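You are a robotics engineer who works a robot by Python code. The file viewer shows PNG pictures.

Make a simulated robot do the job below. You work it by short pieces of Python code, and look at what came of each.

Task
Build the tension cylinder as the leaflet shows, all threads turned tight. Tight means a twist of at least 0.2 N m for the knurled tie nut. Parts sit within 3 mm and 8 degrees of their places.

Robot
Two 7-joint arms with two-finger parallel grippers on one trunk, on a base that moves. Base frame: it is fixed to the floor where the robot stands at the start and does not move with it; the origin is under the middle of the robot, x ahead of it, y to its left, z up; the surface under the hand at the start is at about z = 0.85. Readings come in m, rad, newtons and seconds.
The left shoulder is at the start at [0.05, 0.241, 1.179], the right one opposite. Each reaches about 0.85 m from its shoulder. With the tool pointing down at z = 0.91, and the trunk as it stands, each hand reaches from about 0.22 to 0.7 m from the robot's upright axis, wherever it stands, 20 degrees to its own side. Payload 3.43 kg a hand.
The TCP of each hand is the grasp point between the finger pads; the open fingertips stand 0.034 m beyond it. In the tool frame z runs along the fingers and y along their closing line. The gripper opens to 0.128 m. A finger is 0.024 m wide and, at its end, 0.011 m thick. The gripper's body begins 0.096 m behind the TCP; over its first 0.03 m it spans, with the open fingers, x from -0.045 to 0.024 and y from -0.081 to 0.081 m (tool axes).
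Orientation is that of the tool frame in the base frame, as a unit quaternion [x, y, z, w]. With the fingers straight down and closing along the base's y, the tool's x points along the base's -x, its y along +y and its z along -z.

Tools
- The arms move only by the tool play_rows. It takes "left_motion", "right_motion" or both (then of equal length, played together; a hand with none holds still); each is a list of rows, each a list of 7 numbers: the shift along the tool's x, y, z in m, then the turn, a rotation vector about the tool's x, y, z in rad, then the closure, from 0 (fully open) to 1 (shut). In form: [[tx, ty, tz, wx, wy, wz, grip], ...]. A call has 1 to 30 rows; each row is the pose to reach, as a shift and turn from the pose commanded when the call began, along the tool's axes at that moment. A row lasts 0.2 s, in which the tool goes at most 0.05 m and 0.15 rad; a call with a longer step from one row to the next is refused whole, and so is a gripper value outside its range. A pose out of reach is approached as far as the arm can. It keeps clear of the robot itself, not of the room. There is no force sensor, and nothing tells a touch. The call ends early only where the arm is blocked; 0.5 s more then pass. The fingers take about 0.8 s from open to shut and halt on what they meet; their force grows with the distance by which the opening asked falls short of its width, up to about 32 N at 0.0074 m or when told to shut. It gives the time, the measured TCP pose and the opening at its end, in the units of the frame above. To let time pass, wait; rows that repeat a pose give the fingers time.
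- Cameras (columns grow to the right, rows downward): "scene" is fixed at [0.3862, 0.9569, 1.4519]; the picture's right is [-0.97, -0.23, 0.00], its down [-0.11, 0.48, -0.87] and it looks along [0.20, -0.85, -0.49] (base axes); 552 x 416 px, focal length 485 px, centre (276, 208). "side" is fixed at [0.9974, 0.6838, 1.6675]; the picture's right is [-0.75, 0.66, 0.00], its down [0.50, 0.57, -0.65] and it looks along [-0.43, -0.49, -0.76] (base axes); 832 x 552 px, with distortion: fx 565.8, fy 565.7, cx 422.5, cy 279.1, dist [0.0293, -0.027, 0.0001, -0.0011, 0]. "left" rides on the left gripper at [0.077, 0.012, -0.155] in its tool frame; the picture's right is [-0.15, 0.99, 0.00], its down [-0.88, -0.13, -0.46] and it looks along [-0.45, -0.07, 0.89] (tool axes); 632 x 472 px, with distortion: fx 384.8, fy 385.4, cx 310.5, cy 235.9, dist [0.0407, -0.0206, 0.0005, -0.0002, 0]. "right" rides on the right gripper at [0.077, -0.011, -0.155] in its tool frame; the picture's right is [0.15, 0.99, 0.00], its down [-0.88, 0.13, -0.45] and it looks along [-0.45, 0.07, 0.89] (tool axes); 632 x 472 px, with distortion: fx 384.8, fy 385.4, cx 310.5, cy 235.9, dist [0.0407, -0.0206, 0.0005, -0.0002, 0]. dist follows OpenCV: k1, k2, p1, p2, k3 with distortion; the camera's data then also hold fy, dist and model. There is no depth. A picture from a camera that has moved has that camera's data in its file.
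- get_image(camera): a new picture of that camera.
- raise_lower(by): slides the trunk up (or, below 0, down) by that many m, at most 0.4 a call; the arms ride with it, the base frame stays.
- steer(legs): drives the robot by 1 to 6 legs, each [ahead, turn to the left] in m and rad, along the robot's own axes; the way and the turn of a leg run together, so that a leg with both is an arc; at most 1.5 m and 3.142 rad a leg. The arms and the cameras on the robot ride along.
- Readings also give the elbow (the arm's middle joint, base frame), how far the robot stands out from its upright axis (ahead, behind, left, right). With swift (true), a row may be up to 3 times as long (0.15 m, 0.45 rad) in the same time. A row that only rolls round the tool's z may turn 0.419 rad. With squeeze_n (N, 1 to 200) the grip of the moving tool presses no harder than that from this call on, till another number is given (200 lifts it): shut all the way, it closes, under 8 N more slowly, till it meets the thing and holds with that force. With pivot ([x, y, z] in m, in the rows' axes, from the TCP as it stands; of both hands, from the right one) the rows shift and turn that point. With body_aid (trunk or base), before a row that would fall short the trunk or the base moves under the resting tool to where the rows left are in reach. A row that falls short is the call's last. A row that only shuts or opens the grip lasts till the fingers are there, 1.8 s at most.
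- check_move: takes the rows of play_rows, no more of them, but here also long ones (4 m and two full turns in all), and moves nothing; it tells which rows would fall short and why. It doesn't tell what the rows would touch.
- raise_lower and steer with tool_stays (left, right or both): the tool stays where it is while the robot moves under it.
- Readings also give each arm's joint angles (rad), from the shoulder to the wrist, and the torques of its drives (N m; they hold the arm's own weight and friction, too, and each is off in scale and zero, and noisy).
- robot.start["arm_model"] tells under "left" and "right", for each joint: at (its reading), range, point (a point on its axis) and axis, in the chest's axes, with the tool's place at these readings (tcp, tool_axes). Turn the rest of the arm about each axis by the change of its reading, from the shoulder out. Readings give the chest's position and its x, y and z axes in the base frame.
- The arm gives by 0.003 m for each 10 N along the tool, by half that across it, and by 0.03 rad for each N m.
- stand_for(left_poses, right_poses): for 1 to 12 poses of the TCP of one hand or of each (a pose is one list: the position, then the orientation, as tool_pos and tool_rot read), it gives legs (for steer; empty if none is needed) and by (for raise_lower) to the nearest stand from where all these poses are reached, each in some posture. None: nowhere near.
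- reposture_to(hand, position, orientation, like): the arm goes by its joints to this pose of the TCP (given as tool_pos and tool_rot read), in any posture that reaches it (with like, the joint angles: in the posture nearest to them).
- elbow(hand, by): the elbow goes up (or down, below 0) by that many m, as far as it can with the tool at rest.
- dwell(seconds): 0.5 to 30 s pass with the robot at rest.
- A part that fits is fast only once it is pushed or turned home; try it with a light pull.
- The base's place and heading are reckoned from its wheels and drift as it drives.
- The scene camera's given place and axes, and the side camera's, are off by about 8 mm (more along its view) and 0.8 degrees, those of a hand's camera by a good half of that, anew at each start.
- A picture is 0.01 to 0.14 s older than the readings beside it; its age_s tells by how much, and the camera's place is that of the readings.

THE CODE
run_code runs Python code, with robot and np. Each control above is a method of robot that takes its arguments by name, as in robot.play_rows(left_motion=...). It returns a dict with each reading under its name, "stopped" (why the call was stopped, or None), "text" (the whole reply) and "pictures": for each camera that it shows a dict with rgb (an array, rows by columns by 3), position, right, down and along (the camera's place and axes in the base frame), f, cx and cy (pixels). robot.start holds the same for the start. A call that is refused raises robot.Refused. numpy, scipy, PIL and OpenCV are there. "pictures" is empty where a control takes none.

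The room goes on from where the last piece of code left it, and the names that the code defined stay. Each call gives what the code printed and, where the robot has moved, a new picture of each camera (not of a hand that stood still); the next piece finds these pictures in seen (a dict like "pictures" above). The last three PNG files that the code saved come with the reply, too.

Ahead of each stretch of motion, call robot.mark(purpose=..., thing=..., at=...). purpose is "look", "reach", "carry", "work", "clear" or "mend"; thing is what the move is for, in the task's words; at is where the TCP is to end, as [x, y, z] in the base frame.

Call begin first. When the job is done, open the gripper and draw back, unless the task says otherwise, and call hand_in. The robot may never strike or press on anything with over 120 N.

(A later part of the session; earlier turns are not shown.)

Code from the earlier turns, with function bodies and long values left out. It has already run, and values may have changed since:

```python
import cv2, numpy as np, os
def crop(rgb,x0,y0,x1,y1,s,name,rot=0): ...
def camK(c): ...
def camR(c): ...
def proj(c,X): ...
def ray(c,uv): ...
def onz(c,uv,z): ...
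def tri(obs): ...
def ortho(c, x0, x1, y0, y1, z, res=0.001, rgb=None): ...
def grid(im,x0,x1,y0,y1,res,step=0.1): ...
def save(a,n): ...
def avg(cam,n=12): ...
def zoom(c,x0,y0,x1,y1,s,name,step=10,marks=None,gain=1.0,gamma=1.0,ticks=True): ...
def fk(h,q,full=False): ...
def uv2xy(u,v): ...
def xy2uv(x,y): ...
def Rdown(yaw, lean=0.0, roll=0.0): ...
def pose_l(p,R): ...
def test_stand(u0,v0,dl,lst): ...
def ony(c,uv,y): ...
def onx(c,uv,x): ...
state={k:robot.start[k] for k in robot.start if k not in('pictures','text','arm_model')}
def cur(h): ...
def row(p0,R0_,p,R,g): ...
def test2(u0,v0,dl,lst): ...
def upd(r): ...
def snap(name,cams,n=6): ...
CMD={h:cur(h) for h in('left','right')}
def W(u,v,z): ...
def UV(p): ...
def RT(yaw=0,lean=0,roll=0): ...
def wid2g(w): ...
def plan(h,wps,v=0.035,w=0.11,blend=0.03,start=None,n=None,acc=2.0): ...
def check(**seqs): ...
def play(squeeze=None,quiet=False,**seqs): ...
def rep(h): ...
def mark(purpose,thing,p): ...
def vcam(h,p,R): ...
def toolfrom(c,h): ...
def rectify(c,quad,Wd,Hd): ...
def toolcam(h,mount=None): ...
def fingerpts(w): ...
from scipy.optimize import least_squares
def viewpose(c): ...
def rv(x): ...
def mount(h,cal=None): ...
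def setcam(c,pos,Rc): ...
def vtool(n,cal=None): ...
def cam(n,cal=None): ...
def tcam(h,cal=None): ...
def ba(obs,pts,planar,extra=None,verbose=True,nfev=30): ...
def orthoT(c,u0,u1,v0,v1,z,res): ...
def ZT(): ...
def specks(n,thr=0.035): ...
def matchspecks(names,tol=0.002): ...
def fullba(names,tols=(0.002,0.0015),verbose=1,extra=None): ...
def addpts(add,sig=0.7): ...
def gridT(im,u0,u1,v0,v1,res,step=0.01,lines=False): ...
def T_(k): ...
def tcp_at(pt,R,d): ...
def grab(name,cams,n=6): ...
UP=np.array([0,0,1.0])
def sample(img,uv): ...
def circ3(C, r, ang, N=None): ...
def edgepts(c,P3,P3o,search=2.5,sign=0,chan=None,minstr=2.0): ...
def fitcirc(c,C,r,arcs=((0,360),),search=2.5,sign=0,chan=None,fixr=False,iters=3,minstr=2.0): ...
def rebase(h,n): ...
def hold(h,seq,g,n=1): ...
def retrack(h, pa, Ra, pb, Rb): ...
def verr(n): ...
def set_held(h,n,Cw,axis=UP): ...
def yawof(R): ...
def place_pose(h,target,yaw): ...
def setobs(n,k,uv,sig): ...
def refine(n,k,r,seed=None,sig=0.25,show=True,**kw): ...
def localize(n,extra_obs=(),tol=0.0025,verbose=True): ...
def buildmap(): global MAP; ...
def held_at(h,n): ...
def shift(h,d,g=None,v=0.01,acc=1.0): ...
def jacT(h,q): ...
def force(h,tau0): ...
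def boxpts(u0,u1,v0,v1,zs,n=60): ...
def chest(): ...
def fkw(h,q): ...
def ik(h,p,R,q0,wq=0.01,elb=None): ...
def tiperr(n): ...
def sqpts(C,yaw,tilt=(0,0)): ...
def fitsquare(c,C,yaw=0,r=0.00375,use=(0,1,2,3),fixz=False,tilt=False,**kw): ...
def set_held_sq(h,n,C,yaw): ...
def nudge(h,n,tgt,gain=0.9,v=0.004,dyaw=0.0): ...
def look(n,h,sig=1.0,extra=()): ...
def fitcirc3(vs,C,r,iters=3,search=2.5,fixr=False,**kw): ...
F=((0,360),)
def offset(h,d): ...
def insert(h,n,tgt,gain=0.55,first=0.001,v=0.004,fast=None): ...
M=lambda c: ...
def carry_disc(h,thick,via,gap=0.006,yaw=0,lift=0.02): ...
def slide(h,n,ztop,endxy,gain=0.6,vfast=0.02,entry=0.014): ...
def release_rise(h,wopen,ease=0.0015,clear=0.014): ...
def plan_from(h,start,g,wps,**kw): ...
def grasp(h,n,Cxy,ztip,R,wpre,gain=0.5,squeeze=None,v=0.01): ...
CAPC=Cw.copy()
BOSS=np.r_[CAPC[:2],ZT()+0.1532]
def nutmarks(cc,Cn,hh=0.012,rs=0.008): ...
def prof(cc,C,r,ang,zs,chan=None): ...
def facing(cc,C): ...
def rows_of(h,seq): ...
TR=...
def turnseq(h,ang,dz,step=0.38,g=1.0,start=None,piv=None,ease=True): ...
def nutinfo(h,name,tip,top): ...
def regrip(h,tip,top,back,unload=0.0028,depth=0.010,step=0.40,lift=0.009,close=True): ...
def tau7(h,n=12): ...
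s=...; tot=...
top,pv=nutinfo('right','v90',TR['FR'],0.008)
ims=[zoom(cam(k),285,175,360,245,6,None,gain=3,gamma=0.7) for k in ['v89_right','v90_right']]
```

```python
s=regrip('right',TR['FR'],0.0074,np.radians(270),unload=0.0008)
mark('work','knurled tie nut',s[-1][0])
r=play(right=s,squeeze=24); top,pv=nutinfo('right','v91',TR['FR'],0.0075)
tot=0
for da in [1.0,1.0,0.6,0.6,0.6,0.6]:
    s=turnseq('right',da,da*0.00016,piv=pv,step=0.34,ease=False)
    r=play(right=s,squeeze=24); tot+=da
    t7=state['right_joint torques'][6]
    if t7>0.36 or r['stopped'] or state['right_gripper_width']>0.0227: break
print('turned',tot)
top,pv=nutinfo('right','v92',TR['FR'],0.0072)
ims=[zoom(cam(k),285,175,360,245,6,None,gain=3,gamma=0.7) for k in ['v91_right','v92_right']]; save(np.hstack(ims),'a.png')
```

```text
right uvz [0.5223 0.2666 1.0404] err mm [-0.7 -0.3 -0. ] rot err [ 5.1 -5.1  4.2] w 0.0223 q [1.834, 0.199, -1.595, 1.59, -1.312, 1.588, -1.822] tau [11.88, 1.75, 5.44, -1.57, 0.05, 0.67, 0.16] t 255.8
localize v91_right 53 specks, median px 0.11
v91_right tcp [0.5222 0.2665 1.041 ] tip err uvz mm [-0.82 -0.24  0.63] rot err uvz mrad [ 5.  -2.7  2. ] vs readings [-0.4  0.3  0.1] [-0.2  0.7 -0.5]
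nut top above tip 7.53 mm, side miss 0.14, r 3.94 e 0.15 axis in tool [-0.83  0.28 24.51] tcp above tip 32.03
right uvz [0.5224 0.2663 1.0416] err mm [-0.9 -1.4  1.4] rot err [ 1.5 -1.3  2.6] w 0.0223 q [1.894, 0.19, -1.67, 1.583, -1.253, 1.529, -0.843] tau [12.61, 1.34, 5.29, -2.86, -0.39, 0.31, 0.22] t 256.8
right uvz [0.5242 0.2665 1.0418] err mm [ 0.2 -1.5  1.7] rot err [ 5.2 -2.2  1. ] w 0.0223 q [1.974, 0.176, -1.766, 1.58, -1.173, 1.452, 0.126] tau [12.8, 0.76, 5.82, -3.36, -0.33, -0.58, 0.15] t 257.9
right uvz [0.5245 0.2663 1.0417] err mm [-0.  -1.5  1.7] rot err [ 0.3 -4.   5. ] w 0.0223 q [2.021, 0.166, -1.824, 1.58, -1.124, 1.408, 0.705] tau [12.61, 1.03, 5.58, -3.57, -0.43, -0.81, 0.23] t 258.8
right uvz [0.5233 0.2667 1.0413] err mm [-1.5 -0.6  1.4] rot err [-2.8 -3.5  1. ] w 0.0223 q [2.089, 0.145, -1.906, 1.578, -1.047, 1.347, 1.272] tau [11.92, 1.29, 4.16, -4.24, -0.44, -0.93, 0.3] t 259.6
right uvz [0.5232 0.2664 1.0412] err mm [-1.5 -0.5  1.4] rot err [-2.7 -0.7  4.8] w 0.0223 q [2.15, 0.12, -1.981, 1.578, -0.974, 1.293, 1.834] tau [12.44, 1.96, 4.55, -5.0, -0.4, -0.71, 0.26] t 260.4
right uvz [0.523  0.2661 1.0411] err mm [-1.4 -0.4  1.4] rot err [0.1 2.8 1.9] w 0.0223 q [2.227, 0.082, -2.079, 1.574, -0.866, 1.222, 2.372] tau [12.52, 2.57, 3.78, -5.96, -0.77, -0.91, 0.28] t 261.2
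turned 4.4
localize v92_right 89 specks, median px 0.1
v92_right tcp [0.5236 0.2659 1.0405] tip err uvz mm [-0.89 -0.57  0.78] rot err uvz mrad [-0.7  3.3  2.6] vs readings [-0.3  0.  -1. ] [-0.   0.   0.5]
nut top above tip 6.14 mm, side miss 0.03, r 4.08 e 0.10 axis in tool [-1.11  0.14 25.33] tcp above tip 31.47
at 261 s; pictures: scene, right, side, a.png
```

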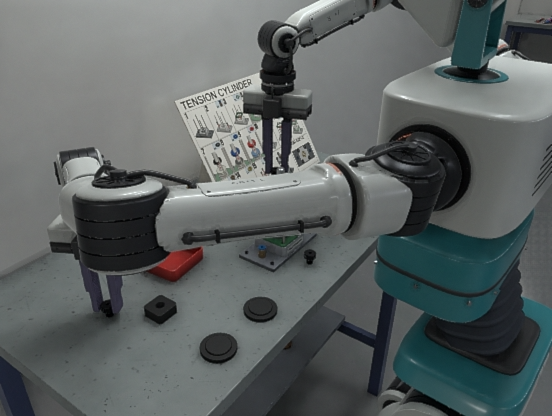

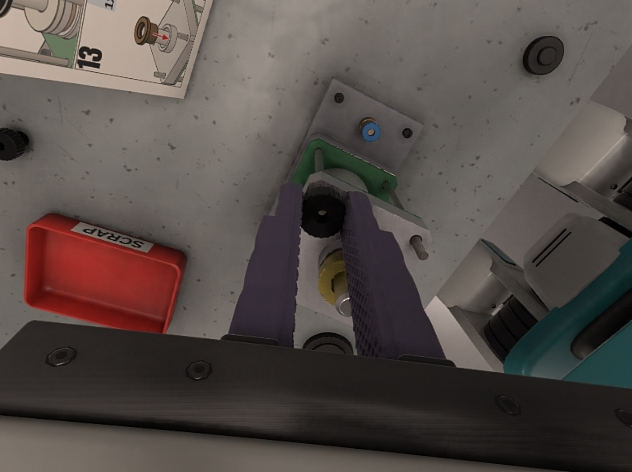

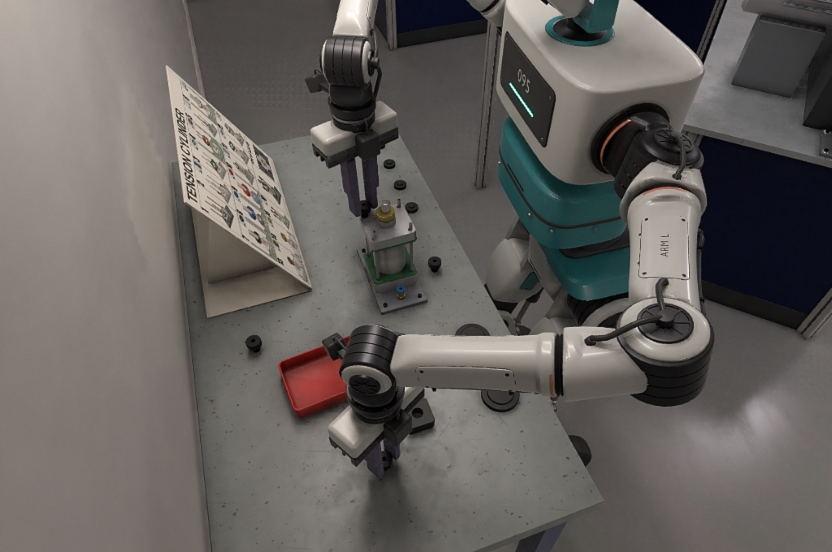

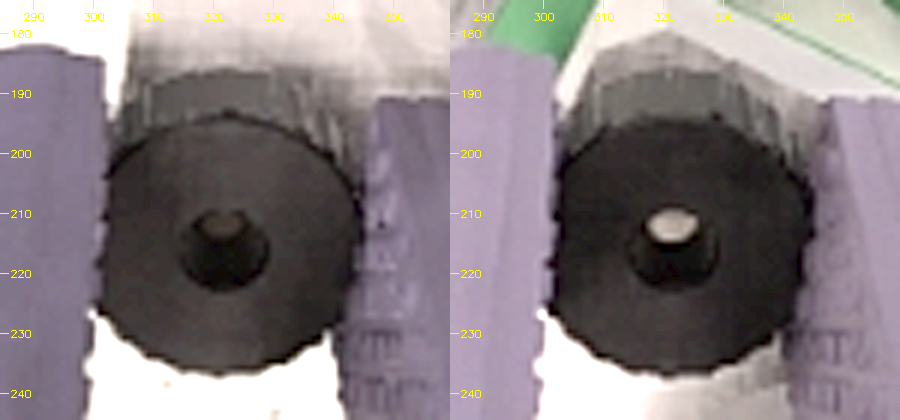

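```python
tip=TR['FR']
# outer rim of nut tops: bench nuts versus mounted nut
def rimfit(k,C,r=0.0122):
    cc=cam(k); a0=facing(cc,C)+180
    o=fitcirc(cc,C,r,arcs=((a0-55,a0+55),),fixr=True,search=2.5,sign=1); return o
for k in ['v81_right','v82_right','v84_right','v86_right','v87_right','v88_right','v89_right','v90_right','v91_right','v92_right']:
    cc=cam(k); o=fitcirc(cc,tip+UP*0.008,0.0038,sign=1,minstr=1.0,search=3); p,R=vtool(k)
    print(k,'yaw',round(yawof(R)),'hole at h=8:',(UV(o[0]-tip)[:2]*1000).round(2),'tcp',round((p[2]-tip[2])*1000,2))
turn={'v81_right':0,'v82_right':3.0,'v83_right':5.9,'v84_right':5.9,'v85_right':11.8,'v86_right':11.8,'v87_right':15.8,'v88_right':17.75,'v89_right':17.75,'v90_right':22.25,'v91_right':22.25,'v92_right':26.65}
obs={}
for k,t in turn.items():
    cc=cam(k); o=fitcirc(cc,tip+UP*(0.011-t/6283),0.0038,sign=1,minstr=1.0,search=3); obs[k]=proj(cc,o[0])
f=lambda x:np.concatenate([proj(cam(k),tip+W(x[0],x[1],x[2]-x[3]*t/6.283)*0.001)-obs[k] for k,t in turn.items()])
o=least_squares(f,[0,0,11,1.0]); print(o.x.round(2),o.fun.round(2))
Yr,_=fitcirc3({'v91_right':((-70,110),),'v82_right':F,'v84_right':((180,330),),'v78_right':((180,330),)},BOSS+UP*0.0131,0.016,search=2)
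cc=cam('v92_right'); zoom(cc,270,130,440,330,5,'a.png',gain=2.2,gamma=0.8,marks=proj(cc,np.array([CAPC+W(sx*x_,sy*y_,0) for sx in(1,-1) for sy in (1,-1) for x_,y_ in [(0.041,0.035),(0.035,0.041),(0.032,0.032)]])))
```

```text
v81_right yaw 58 hole at h=8: [0.32 1.22] tcp 35.67
v82_right yaw -114 hole at h=8: [-0.12 -1.41] tcp 34.87
v84_right yaw 58 hole at h=8: [0.17 0.79] tcp 34.86
v86_right yaw 58 hole at h=8: [0.27 0.35] tcp 32.69
v87_right yaw -171 hole at h=8: [ 0.03 -0.45] tcp 32.08
v88_right yaw 77 hole at h=8: [-0.38 -0.25] tcp 31.78
v89_right yaw -13 hole at h=8: [ 0.23 -0.06] tcp 33.3
v90_right yaw 89 hole at h=8: [ 0.37 -0.33] tcp 32.59
v91_right yaw -1 hole at h=8: [-0.18 -0.18] tcp 32.03
v92_right yaw 107 hole at h=8: [ 0.39 -0.75] tcp 31.47
[ 0.02 -0.18 11.12  1.06] [-0.4  -0.03 -0.23 -0.05 -0.11  0.16 -0.38  0.01 -0.12  0.06  0.09 -0.14
 -0.49  0.23 -0.77  0.3  -0.25 -0.24  0.6  -0.15 -0.08 -0.14  0.09  0.1 ]
circle [0.4919 0.298  1.0165] h 0.1669 r 15.97 e 0.22
at 261 s; pictures: a.png
```

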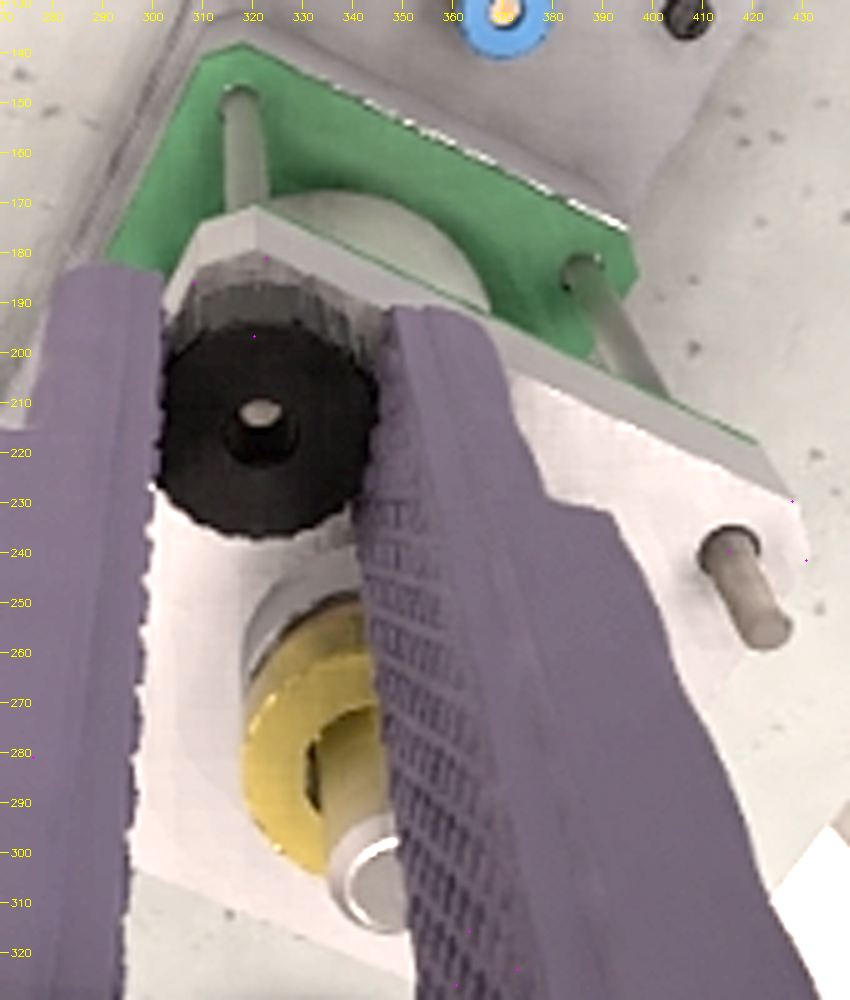

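```python
def tq(h,n=10):
    return None
p0,R0_=CMD['right']
s=turnseq('right',0.6,0.0,piv=np.array([-0.0011,0,0]),step=0.2,ease=False)
s=[(p+W(-0.0005,-0.0002,0)*(i+1)/len(s),R,g) for i,(p,R,g) in enumerate(s)]
mark('work','knurled tie nut',s[-1][0])
r=play(right=s,squeeze=24); top,pv=nutinfo('right','v93',TR['FR'],0.0067)
print(r['text'])
```

```text
right uvz [0.5229 0.2669 1.0402] err mm [-0.4  0.7  0.5] rot err [2.7 3.5 3.7] w 0.0223 q [2.304, 0.038, -2.176, 1.58, -0.75, 1.152, 2.904] tau [11.91, 4.27, 2.31, -5.14, -0.53, -0.22, 0.31] t 262.2
localize v93_right 95 specks, median px 0.09
v93_right tcp [0.5231 0.2658 1.0403] tip err uvz mm [-0.31 -0.38  0.64] rot err uvz mrad [0.1 3.7 4.4] vs readings [-0.6 -0.6  0.2] [-0.1 -0.6  1.2]
nut top above tip 6.60 mm, side miss 0.09, r 3.99 e 0.20 axis in tool [-1.02  0.21 24.73] tcp above tip 31.33
t: 262.2
left_tool_pos: [0.8106, 0.3858, 0.8993]
left_tool_rot: [0.757, -0.653, -0.001, -0.002]
left_gripper_width: 0.0236
left_joint angles: [1.703, 1.105, -1.911, 1.562, -1.511, 1.353, -0.527]
left_joint torques: [11.15, -1.01, 6.66, -1.43, -0.23, 0.06, 0.0]
left_elbow: [0.6105, 0.6022, 1.2011]
right_tool_pos: [0.5842, 0.0577, 1.0402]
right_tool_rot: [-0.435, 0.9, 0.002, -0.001]
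right_gripper_width: 0.0223
right_joint angles: [2.304, 0.038, -2.176, 1.58, -0.75, 1.152, 2.904]
right_joint torques: [11.91, 4.27, 2.31, -5.14, -0.53, -0.22, 0.31]
right_elbow: [0.3556, -0.1061, 1.3833]
right joints allow a turn about the tool's z of: [0.524, -6.109]
trunk travel left (down, up): [-0.356, 0.045]
robot x, y, heading: [0.2059, 0.2314, -0.459]
stands out: [0.546, 0.28, 0.574, 0.304]
chest position: [0.202, 0.2332, 1.1858]
chest axes: [[0.8975, -0.441, 0.0004], [0.441, 0.8975, -0.0001], [-0.0003, 0.0003, 1.0]]
at 262 s; pictures: scene, right, side
```

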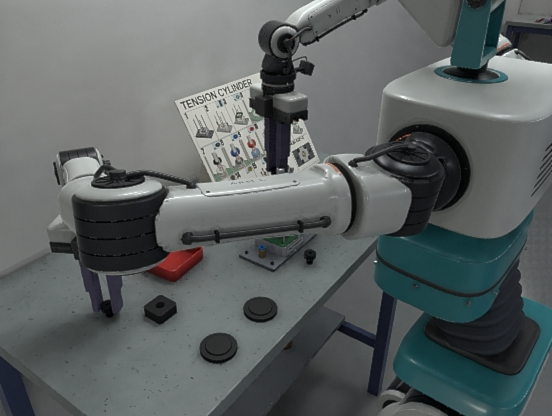

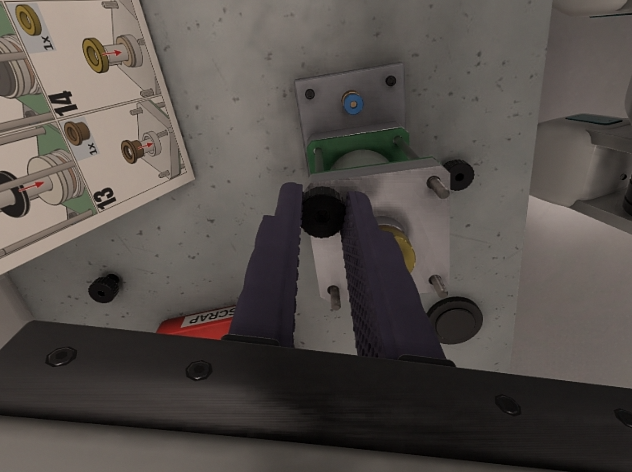

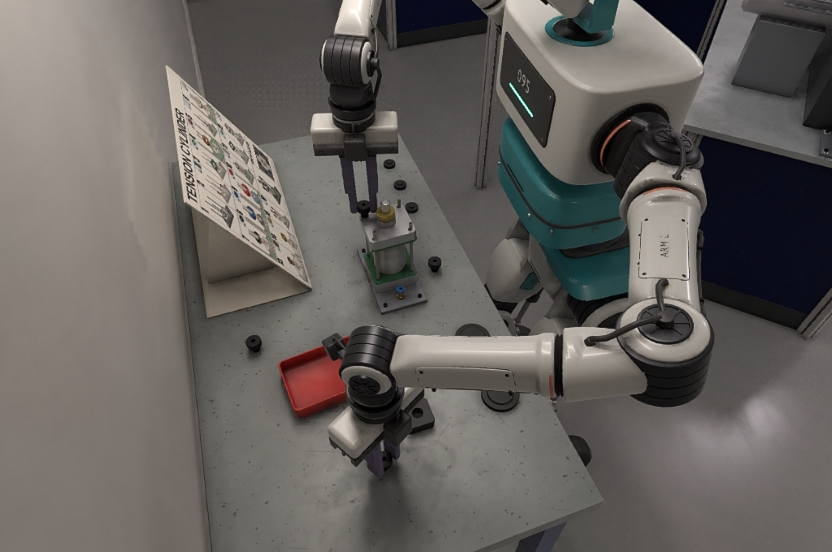

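```python
s=regrip('right',TR['FR'],0.0067,np.radians(270),unload=0.0003)
mark('work','knurled tie nut',s[-1][0])
r=play(right=s,squeeze=24); top,pv=nutinfo('right','v94',TR['FR'],0.0067)
tot=0
for da in [1.0,0.9,0.9,0.9,0.9]:
    s=turnseq('right',da,da*0.00016,piv=pv*0.6,step=0.34,ease=False)
    r=play(right=s,squeeze=24); tot+=da
    t7=state['right_joint torques'][6]
    if t7>0.5 or r['stopped'] or state['right_gripper_width']>0.0227: break
print('turned',tot)
top,pv=nutinfo('right','v95',TR['FR'],0.0062)
ims=[zoom(cam(k),285,175,360,245,6,None,gain=3,gamma=0.7) for k in ['v94_right','v95_right']]; save(np.hstack(ims),'a.png')
```

```text
right uvz [0.523  0.2673 1.0392] err mm [-0.   0.4 -0.5] rot err [-0.7 -1.9 -0.4] w 0.0223 q [1.827, 0.194, -1.592, 1.583, -1.318, 1.595, -1.536] tau [12.46, 1.0, 5.69, -1.68, 0.06, 0.09, 0.19] t 267.3
localize v94_right 86 specks, median px 0.11
v94_right tcp [0.5228 0.2667 1.0401] tip err uvz mm [-0.27 -0.06  0.41] rot err uvz mrad [ 2.1  0.3 -0.3] vs readings [0.2 0.  0.4] [ 0.3  1.  -0.2]
nut top above tip 6.57 mm, side miss 0.04, r 3.98 e 0.10 axis in tool [-0.24  0.15 24.54] tcp above tip 31.11
right uvz [0.5231 0.2674 1.039 ] err mm [-0.   0.4 -0.5] rot err [ 1.3 -1.5  0. ] w 0.0223 q [1.894, 0.188, -1.67, 1.583, -1.255, 1.531, -0.552] tau [12.43, 1.06, 5.6, -1.75, 0.07, -0.09, 0.21] t 268.3
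right uvz [0.5232 0.2673 1.0389] err mm [-0.   0.3 -0.5] rot err [-1.4 -2.5  0. ] w 0.0223 q [1.967, 0.178, -1.759, 1.583, -1.182, 1.459, 0.323] tau [12.37, 0.98, 5.24, -2.23, 0.2, -0.03, 0.28] t 269.3
right uvz [0.5233 0.2673 1.0388] err mm [-0.1  0.2 -0.5] rot err [-0.3 -2.   0.8] w 0.0223 q [2.058, 0.155, -1.868, 1.581, -1.084, 1.375, 1.18] tau [12.13, 1.7, 4.99, -2.63, 0.13, -0.08, 0.25] t 270.3
right uvz [0.5233 0.2672 1.0387] err mm [-0.1  0.3 -0.4] rot err [ 0.   0.  -2.9] w 0.0223 q [2.159, 0.119, -1.993, 1.583, -0.963, 1.278, 2.023] tau [11.79, 1.74, 4.14, -3.66, 0.16, -0.06, 0.33] t 271.5
right uvz [0.5236 0.2665 1.0402] err mm [ 0.3 -0.3  1.2] rot err [ 5.6 -6.   3.1] w 0.0223 q [2.267, 0.068, -2.128, 1.592, -0.819, 1.171, 2.834] tau [10.7, 2.49, 2.43, -3.25, -0.05, 0.69, 0.37] t 272.4
turned 4.6
localize v95_right 103 specks, median px 0.09
v95_right tcp [0.523  0.2663 1.0395] tip err uvz mm [-0.15 -0.31  0.54] rot err uvz mrad [ 6.4 -3.6  7.5] vs readings [-1.1 -0.3 -0.9] [-0.5  0.1  4.5]
nut top above tip 5.34 mm, side miss 0.16, r 3.77 e 0.26 axis in tool [-0.43  0.14 25.16] tcp above tip 30.50
at 272 s; pictures: scene, right, side, a.png
```

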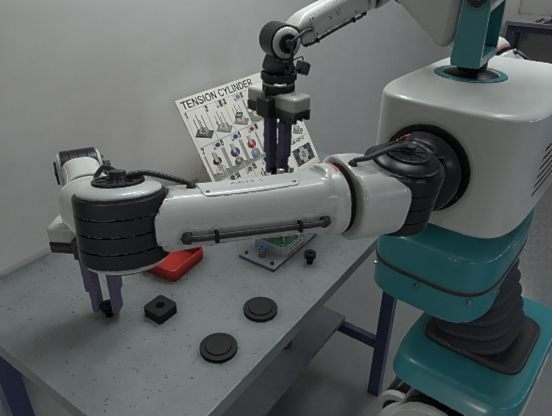

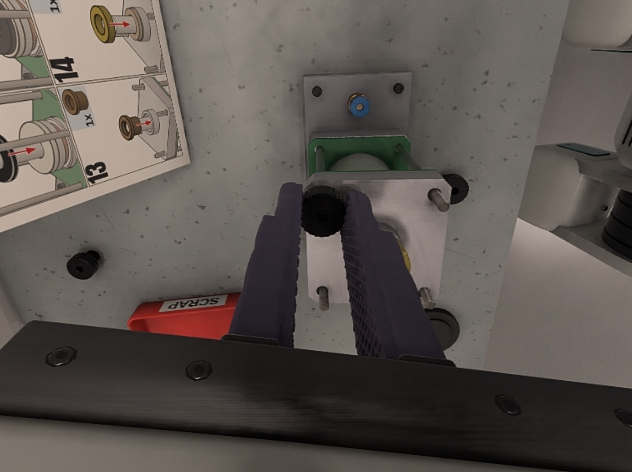

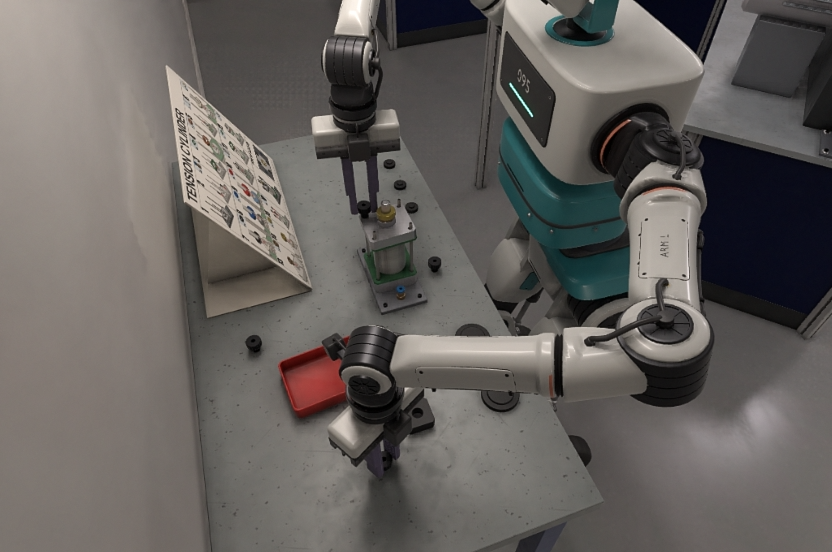

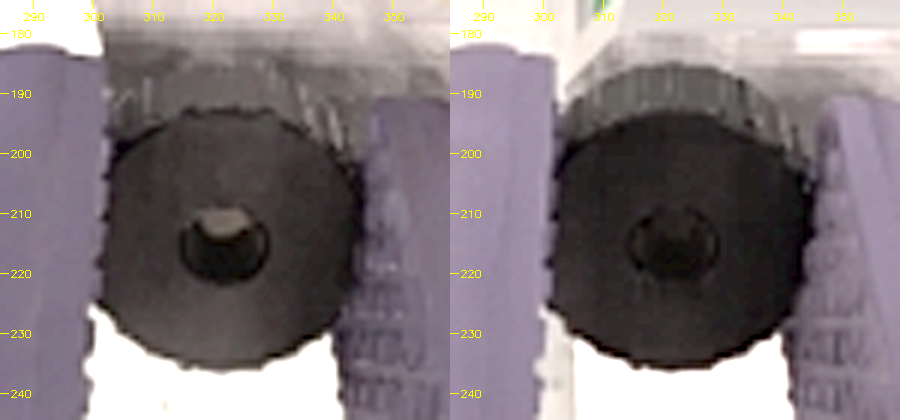

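```python
grab('v95',['side','scene'])
cpts=np.array([CAPC+W(sx*x_,sy*y_,0) for sx in(1,-1) for sy in (1,-1) for x_,y_ in [(0.041,0.035),(0.035,0.041),(0.032,0.032)]])
ims=[zoom(cam(k),295,125,465,320,4,None,gain=1.8,gamma=0.8,marks=proj(cam(k),cpts),step=20) for k in ['v85_right','v95_right']]; save(np.hstack(ims),'a.png')
ims=[zoom(cam(k),345,190,430,290,8,None,gain=1.3) for k in ['v81_side','v95_side']]; save(np.hstack(ims),'b.png')
ims=[zoom(cam(k),265,125,465,320,3,None,gain=1.8,gamma=0.8,marks=proj(cam(k),cpts),step=20) for k in ['v88_right','v90_right','v93_right']]; save(np.hstack(ims),'c.png')
```

```text
at 272 s; pictures: a.png, b.png, c.png
```

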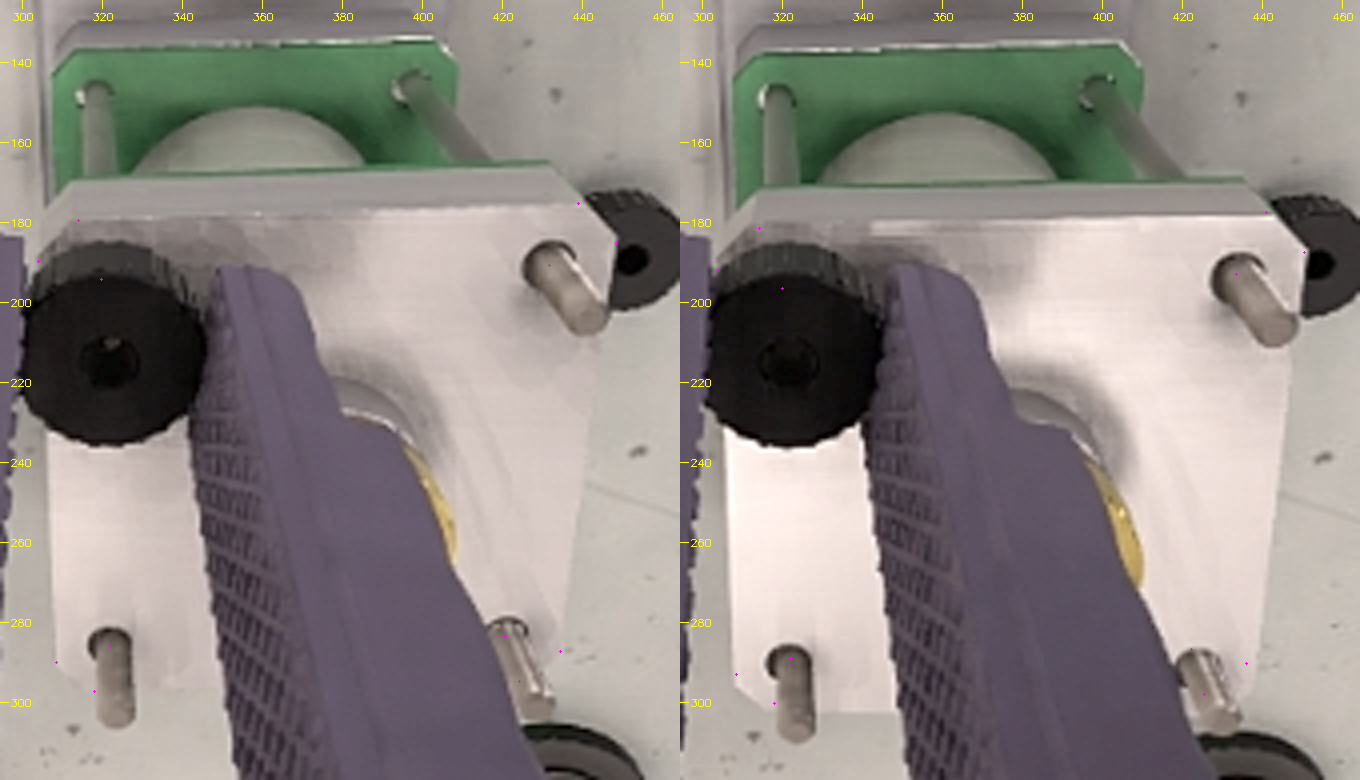

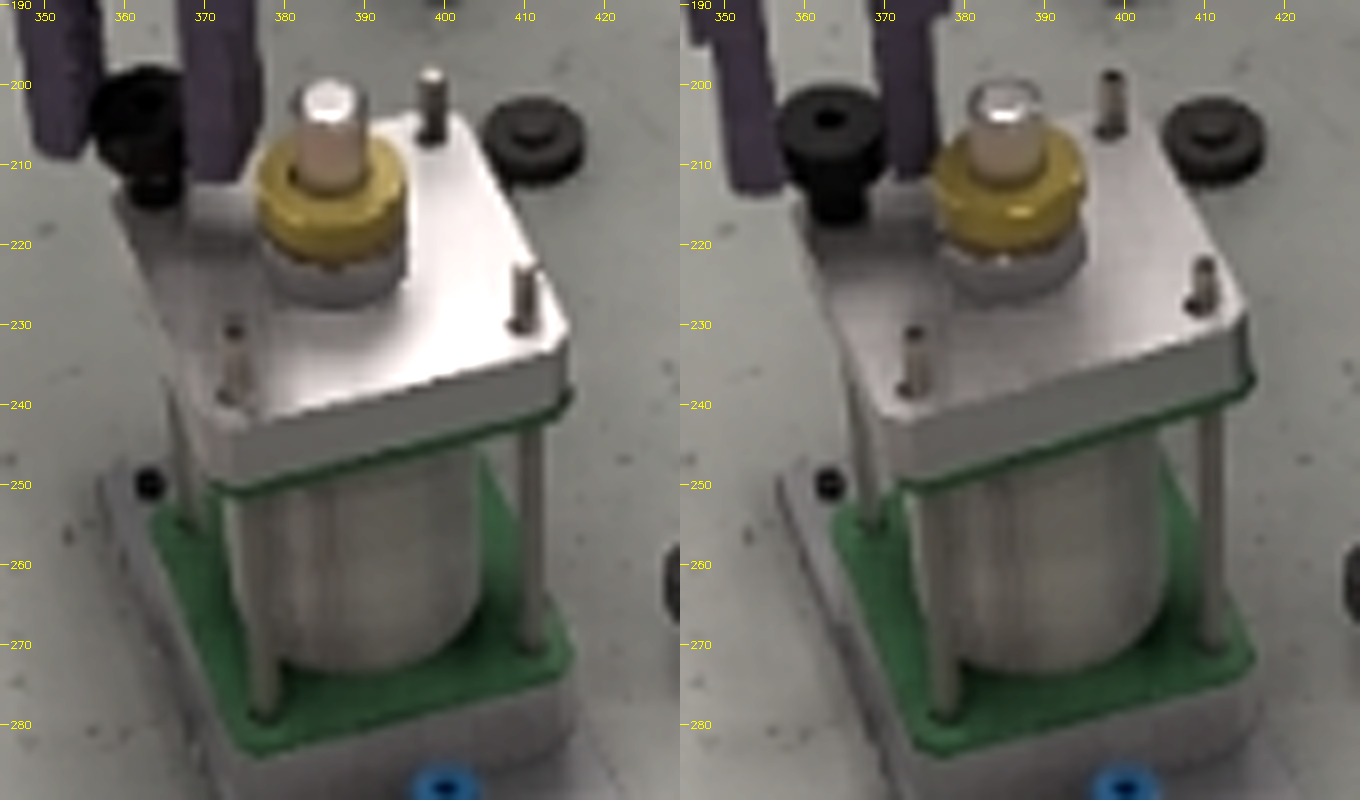

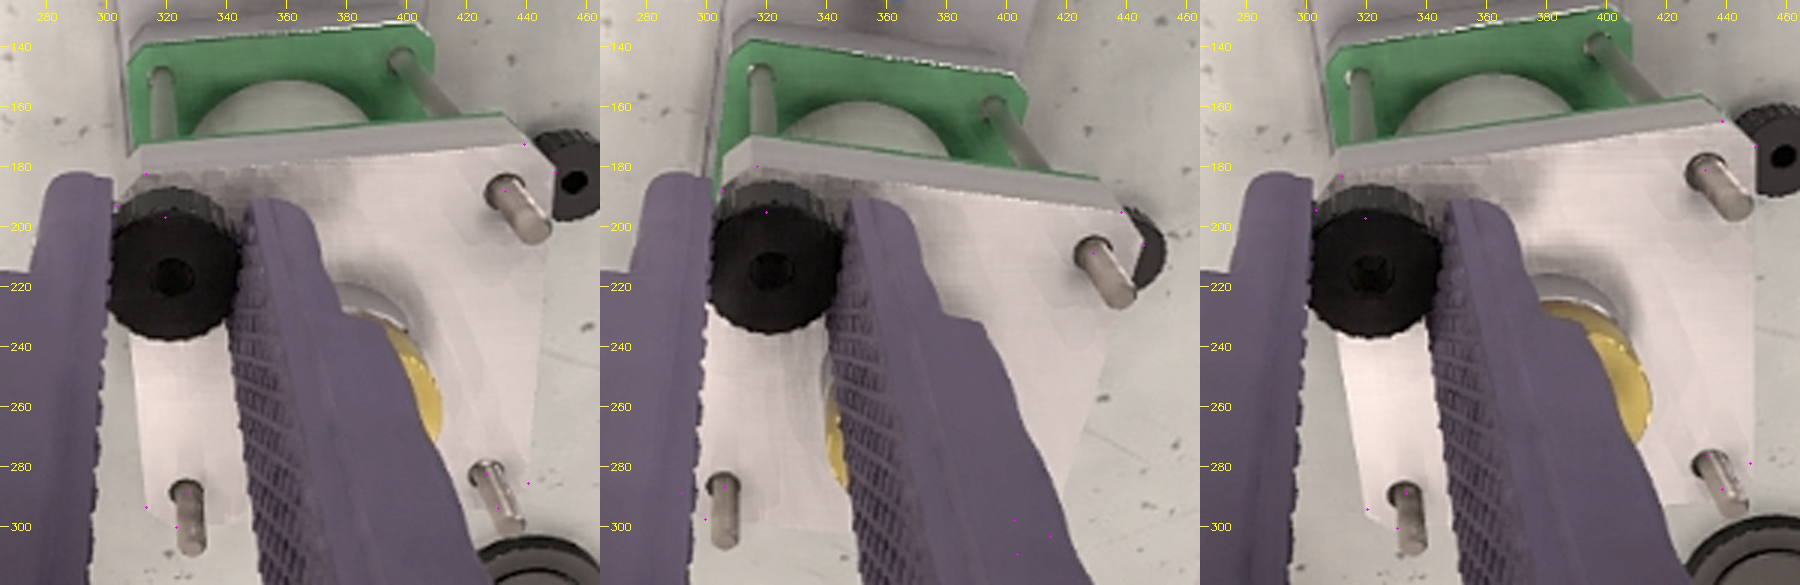

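```python
def stripe(k):
    im=cam(k)['rgb'].astype(float); g=im[...,1]-(im[...,0]+im[...,2])/2; out=[]
    for xs in [range(376,386),range(402,412)]:
        v=[]
        for x in xs:
            yc=int(round(250.3-(x-373)*0.222)); ys=np.arange(yc-5,yc+4); w=np.clip(g[ys,x]-4,0,None); v.append((w*ys).sum()/max(w.sum(),1e-6)+(x-373)*0.222)
        out.append(np.mean(v))
    return np.array(out)
S0=stripe('v81_side'); print(S0,(S0-stripe('v95_side'))/0.42)
s=turnseq('right',-5.75,-0.0009,piv=np.array([-0.0003,0,0]),step=0.39); print(check(right=s))
mark('mend','knurled tie nut',s[-1][0])
r=play(right=s,squeeze=24); top,pv=nutinfo('right','v96',TR['FR'],0.0068); grab('v96',['side'])
print('rise FL, NL side mm',(S0-stripe('v96_side'))/0.42)
ims=[zoom(cam(k),345,190,430,290,8,None,gain=1.3) for k in ['v81_side','v96_side']]; save(np.hstack(ims),'b.png')
ims=[zoom(cam(k),265,125,465,320,4,None,gain=1.8,gamma=0.8,marks=proj(cam(k),cpts),step=20) for k in ['v84_right','v96_right']]; save(np.hstack(ims),'c.png')
```

```text
[251.4172065  250.94838326] [1.88612616 5.23913007]
every row is in reach
right uvz [0.5228 0.2664 1.0397] err mm [-0.3 -0.4 -0.2] rot err [0.  0.  2.8] w 0.0223 q [1.77, 0.192, -1.52, 1.583, -1.377, 1.656, -2.672] tau [12.3, 0.19, 6.25, -1.51, -0.11, 0.01, 0.13] t 275.9
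localize v96_right 76 specks, median px 0.13
v96_right tcp [0.5229 0.2665 1.0402] tip err uvz mm [-0.19 -0.39  0.36] rot err uvz mrad [-0.6 -1.3  0.5] vs readings [-0.9 -0.6  0. ] [-1.3 -1.1 -1.9]
nut top above tip 6.55 mm, side miss 0.11, r 3.97 e 0.12 axis in tool [-0.39  0.2  24.67] tcp above tip 31.22
rise FL, NL side mm [1.14012476 2.60262164]
at 276 s; pictures: scene, right, side, b.png, c.png
```

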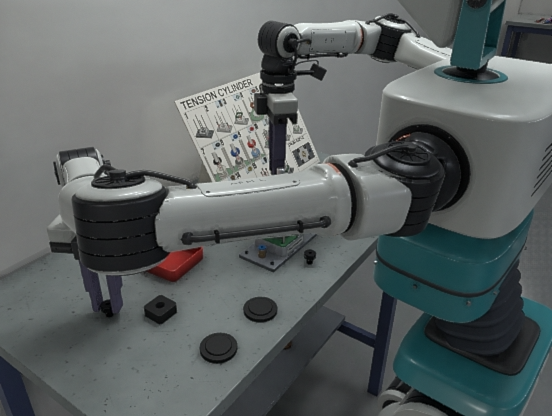

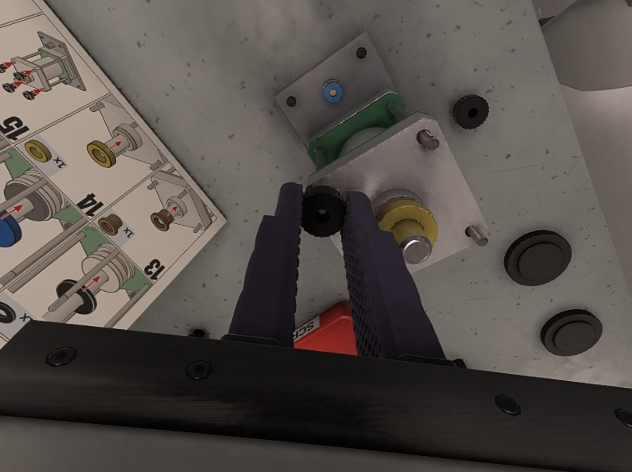

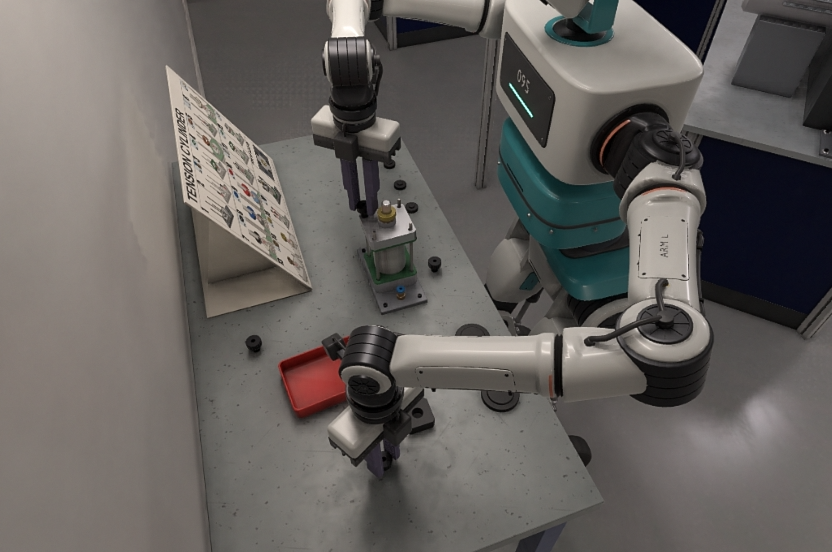

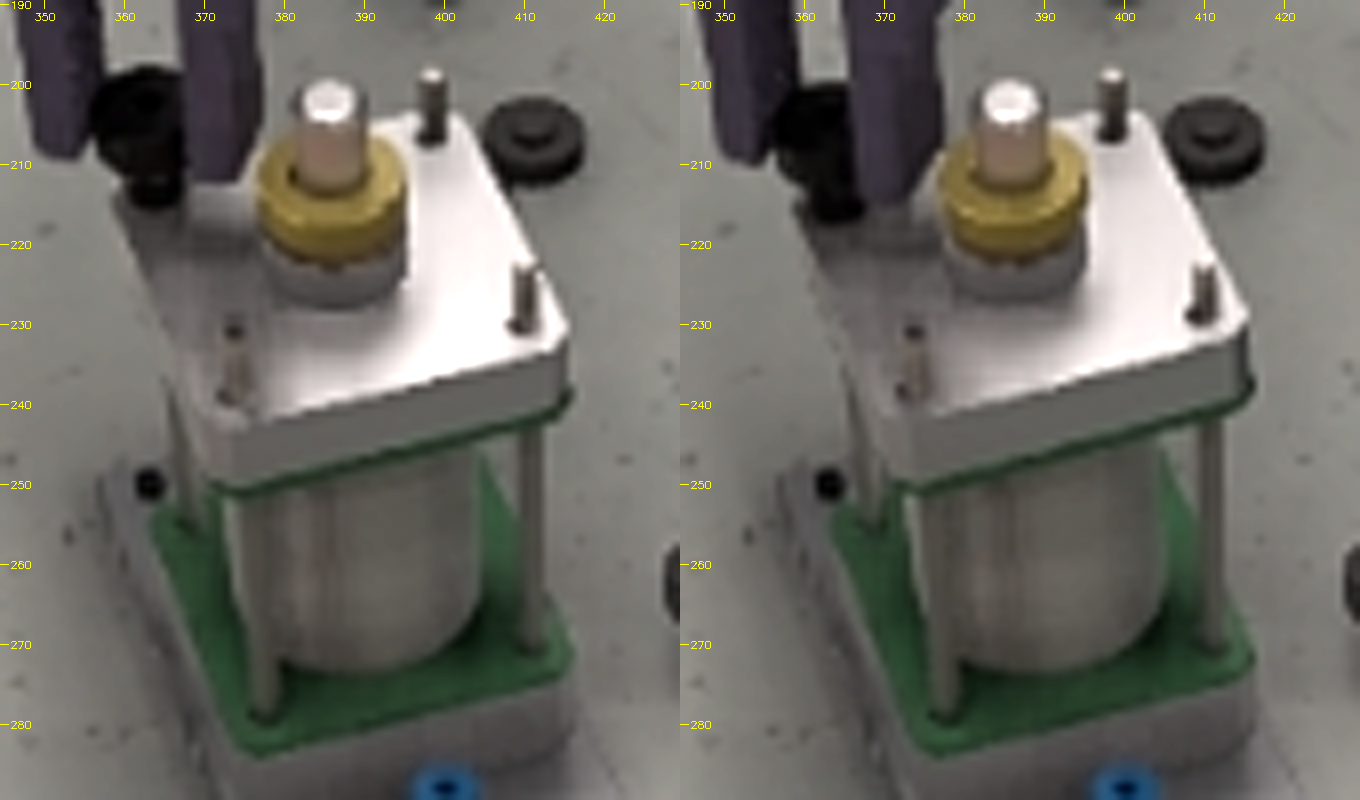

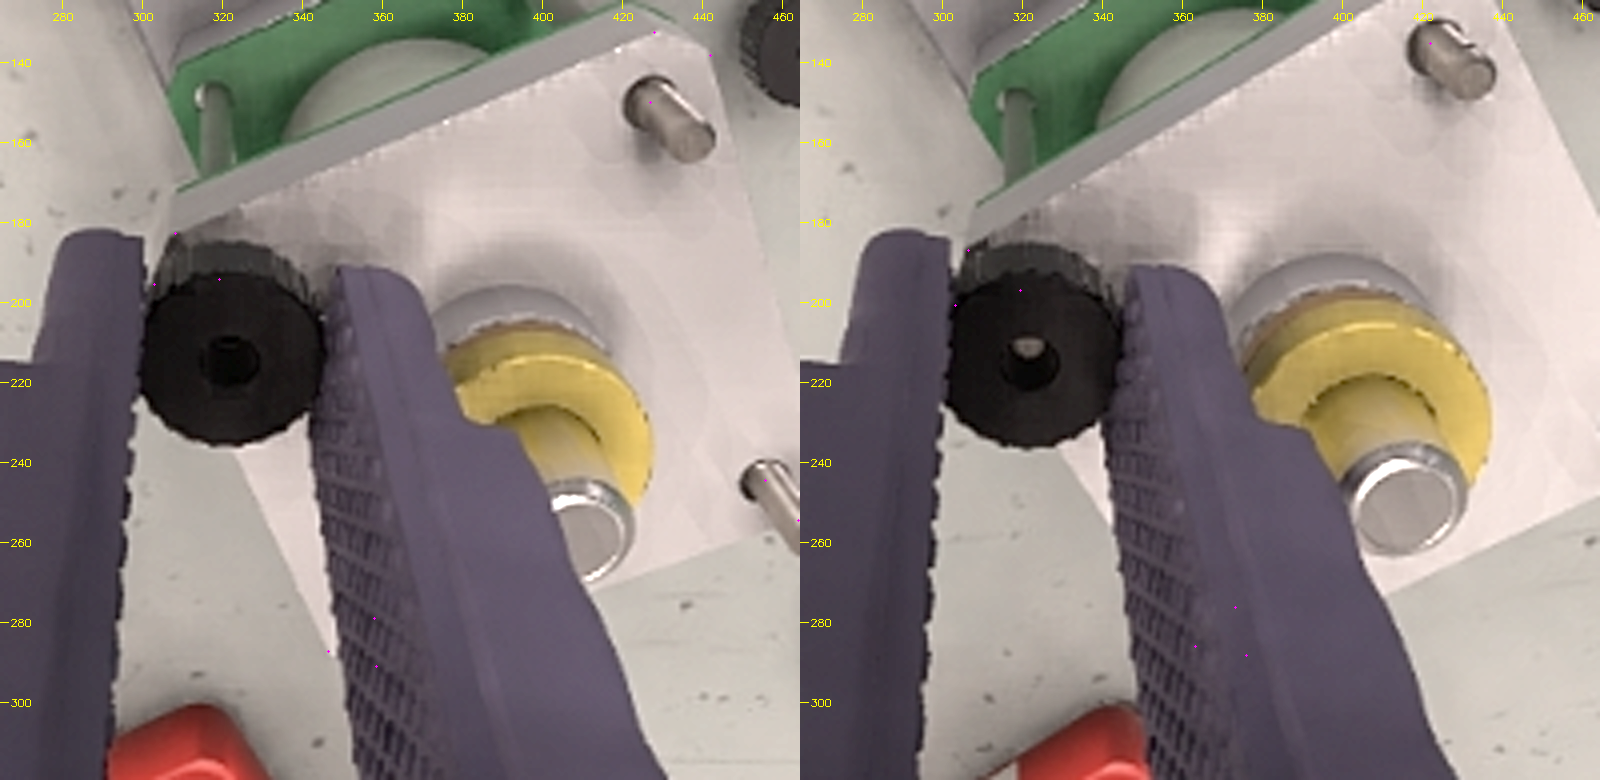

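```python
def regrip(h,tip,top,back,unload=0.0,depth=0.010,step=0.40,lift=0.009,close=True):
    p0,R0_=CMD[h]; pn=p0+UP*unload; g1=wid2g(0.0295); sg=np.sign(back); b=abs(back)
    s=([(pn,R0_,1.0)] if abs(unload)>0.0012 else [])+[(pn if abs(unload)>0.0012 else p0,R0_,g1)]
    pe=tip+UP*(top-depth+0.034); ye=yawof(R0_)+np.degrees(back); Re=RT(ye)
    pl=np.r_[pe[:2],pn[2]+lift]; Rs=lambda x:Re@rv([0,0,sg*(b-x)])
    s.append((pl,Rs(0.13),g1))
    n=int(np.ceil((b-0.26)/step))
    for i in range(1,n+1): s.append((pl,Rs(0.13+(b-0.26)*i/n),g1))
    s+=[(pe+UP*0.002,Re,g1),(pe,Re,g1)]
    if close: s+=[(pe,Re,1.0)]
    return s
s=regrip('right',TR['FR'],0.0068,-np.radians(315)); print(check(right=s))
mark('mend','knurled tie nut',s[-1][0])
r=play(right=s,squeeze=24); top,pv=nutinfo('right','v97',TR['FR'],0.0068)
s=turnseq('right',-5.4,-0.00086,piv=pv*0.6,step=0.39)
r=play(right=s,squeeze=24); top,pv=nutinfo('right','v98',TR['FR'],0.0077); grab('v98',['side'])
print('rise FL, NL side mm',(S0-stripe('v98_side'))/0.42)
ims=[zoom(cam(k),345,190,430,290,8,None,gain=1.3) for k in ['v81_side','v98_side']]; save(np.hstack(ims),'b.png')
ims=[zoom(cam(k),265,115,505,320,3,None,gain=1.8,gamma=0.8,marks=proj(cam(k),cpts),step=20) for k in ['v84_right','v98_right']]; save(np.hstack(ims),'c.png')
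```

```text
every row is in reach
right uvz [0.5229 0.2663 1.0394] err mm [-0.2 -0.6 -0.4] rot err [ 0.7 -4.4 -1.6] w 0.0223 q [2.251, 0.075, -2.103, 1.587, -0.841, 1.197, 2.604] tau [11.02, 2.67, 3.66, -3.17, 0.19, 0.29, 0.25] t 281.2
localize v97_right 97 specks, median px 0.12
v97_right tcp [0.5231 0.2662 1.04  ] tip err uvz mm [ 0.14 -0.64  0.22] rot err uvz mrad [ 1.6 -3.2 -3.1] vs readings [-0.4  0.3  0.3] [-0.2  0.3  0.1]
nut top above tip 6.03 mm, side miss 0.02, r 4.08 e 0.16 axis in tool [-0.65  0.09 24.99] tcp above tip 31.02
right uvz [0.5224 0.2677 1.0398] err mm [-0.3  0.7 -0.9] rot err [-0.4  2.   2.1] w 0.0223 q [1.78, 0.192, -1.534, 1.581, -1.363, 1.646, -2.58] tau [12.18, 0.78, 5.79, -1.83, 0.04, 0.03, 0.11] t 284.7
localize v98_right 74 specks, median px 0.11
v98_right tcp [0.5227 0.2664 1.0408] tip err uvz mm [ 0.01 -0.58  0.14] rot err uvz mrad [-1.2  0.1  1.8] vs readings [-0.5 -0.3  0.2] [ 0.5  0.7 -0.4]
nut top above tip 7.11 mm, side miss 0.07, r 3.98 e 0.09 axis in tool [-0.57  0.14 24.68] tcp above tip 31.80
rise FL, NL side mm [-0.76742395 -0.80050244]
at 285 s; pictures: scene, right, side, b.png, c.png
```

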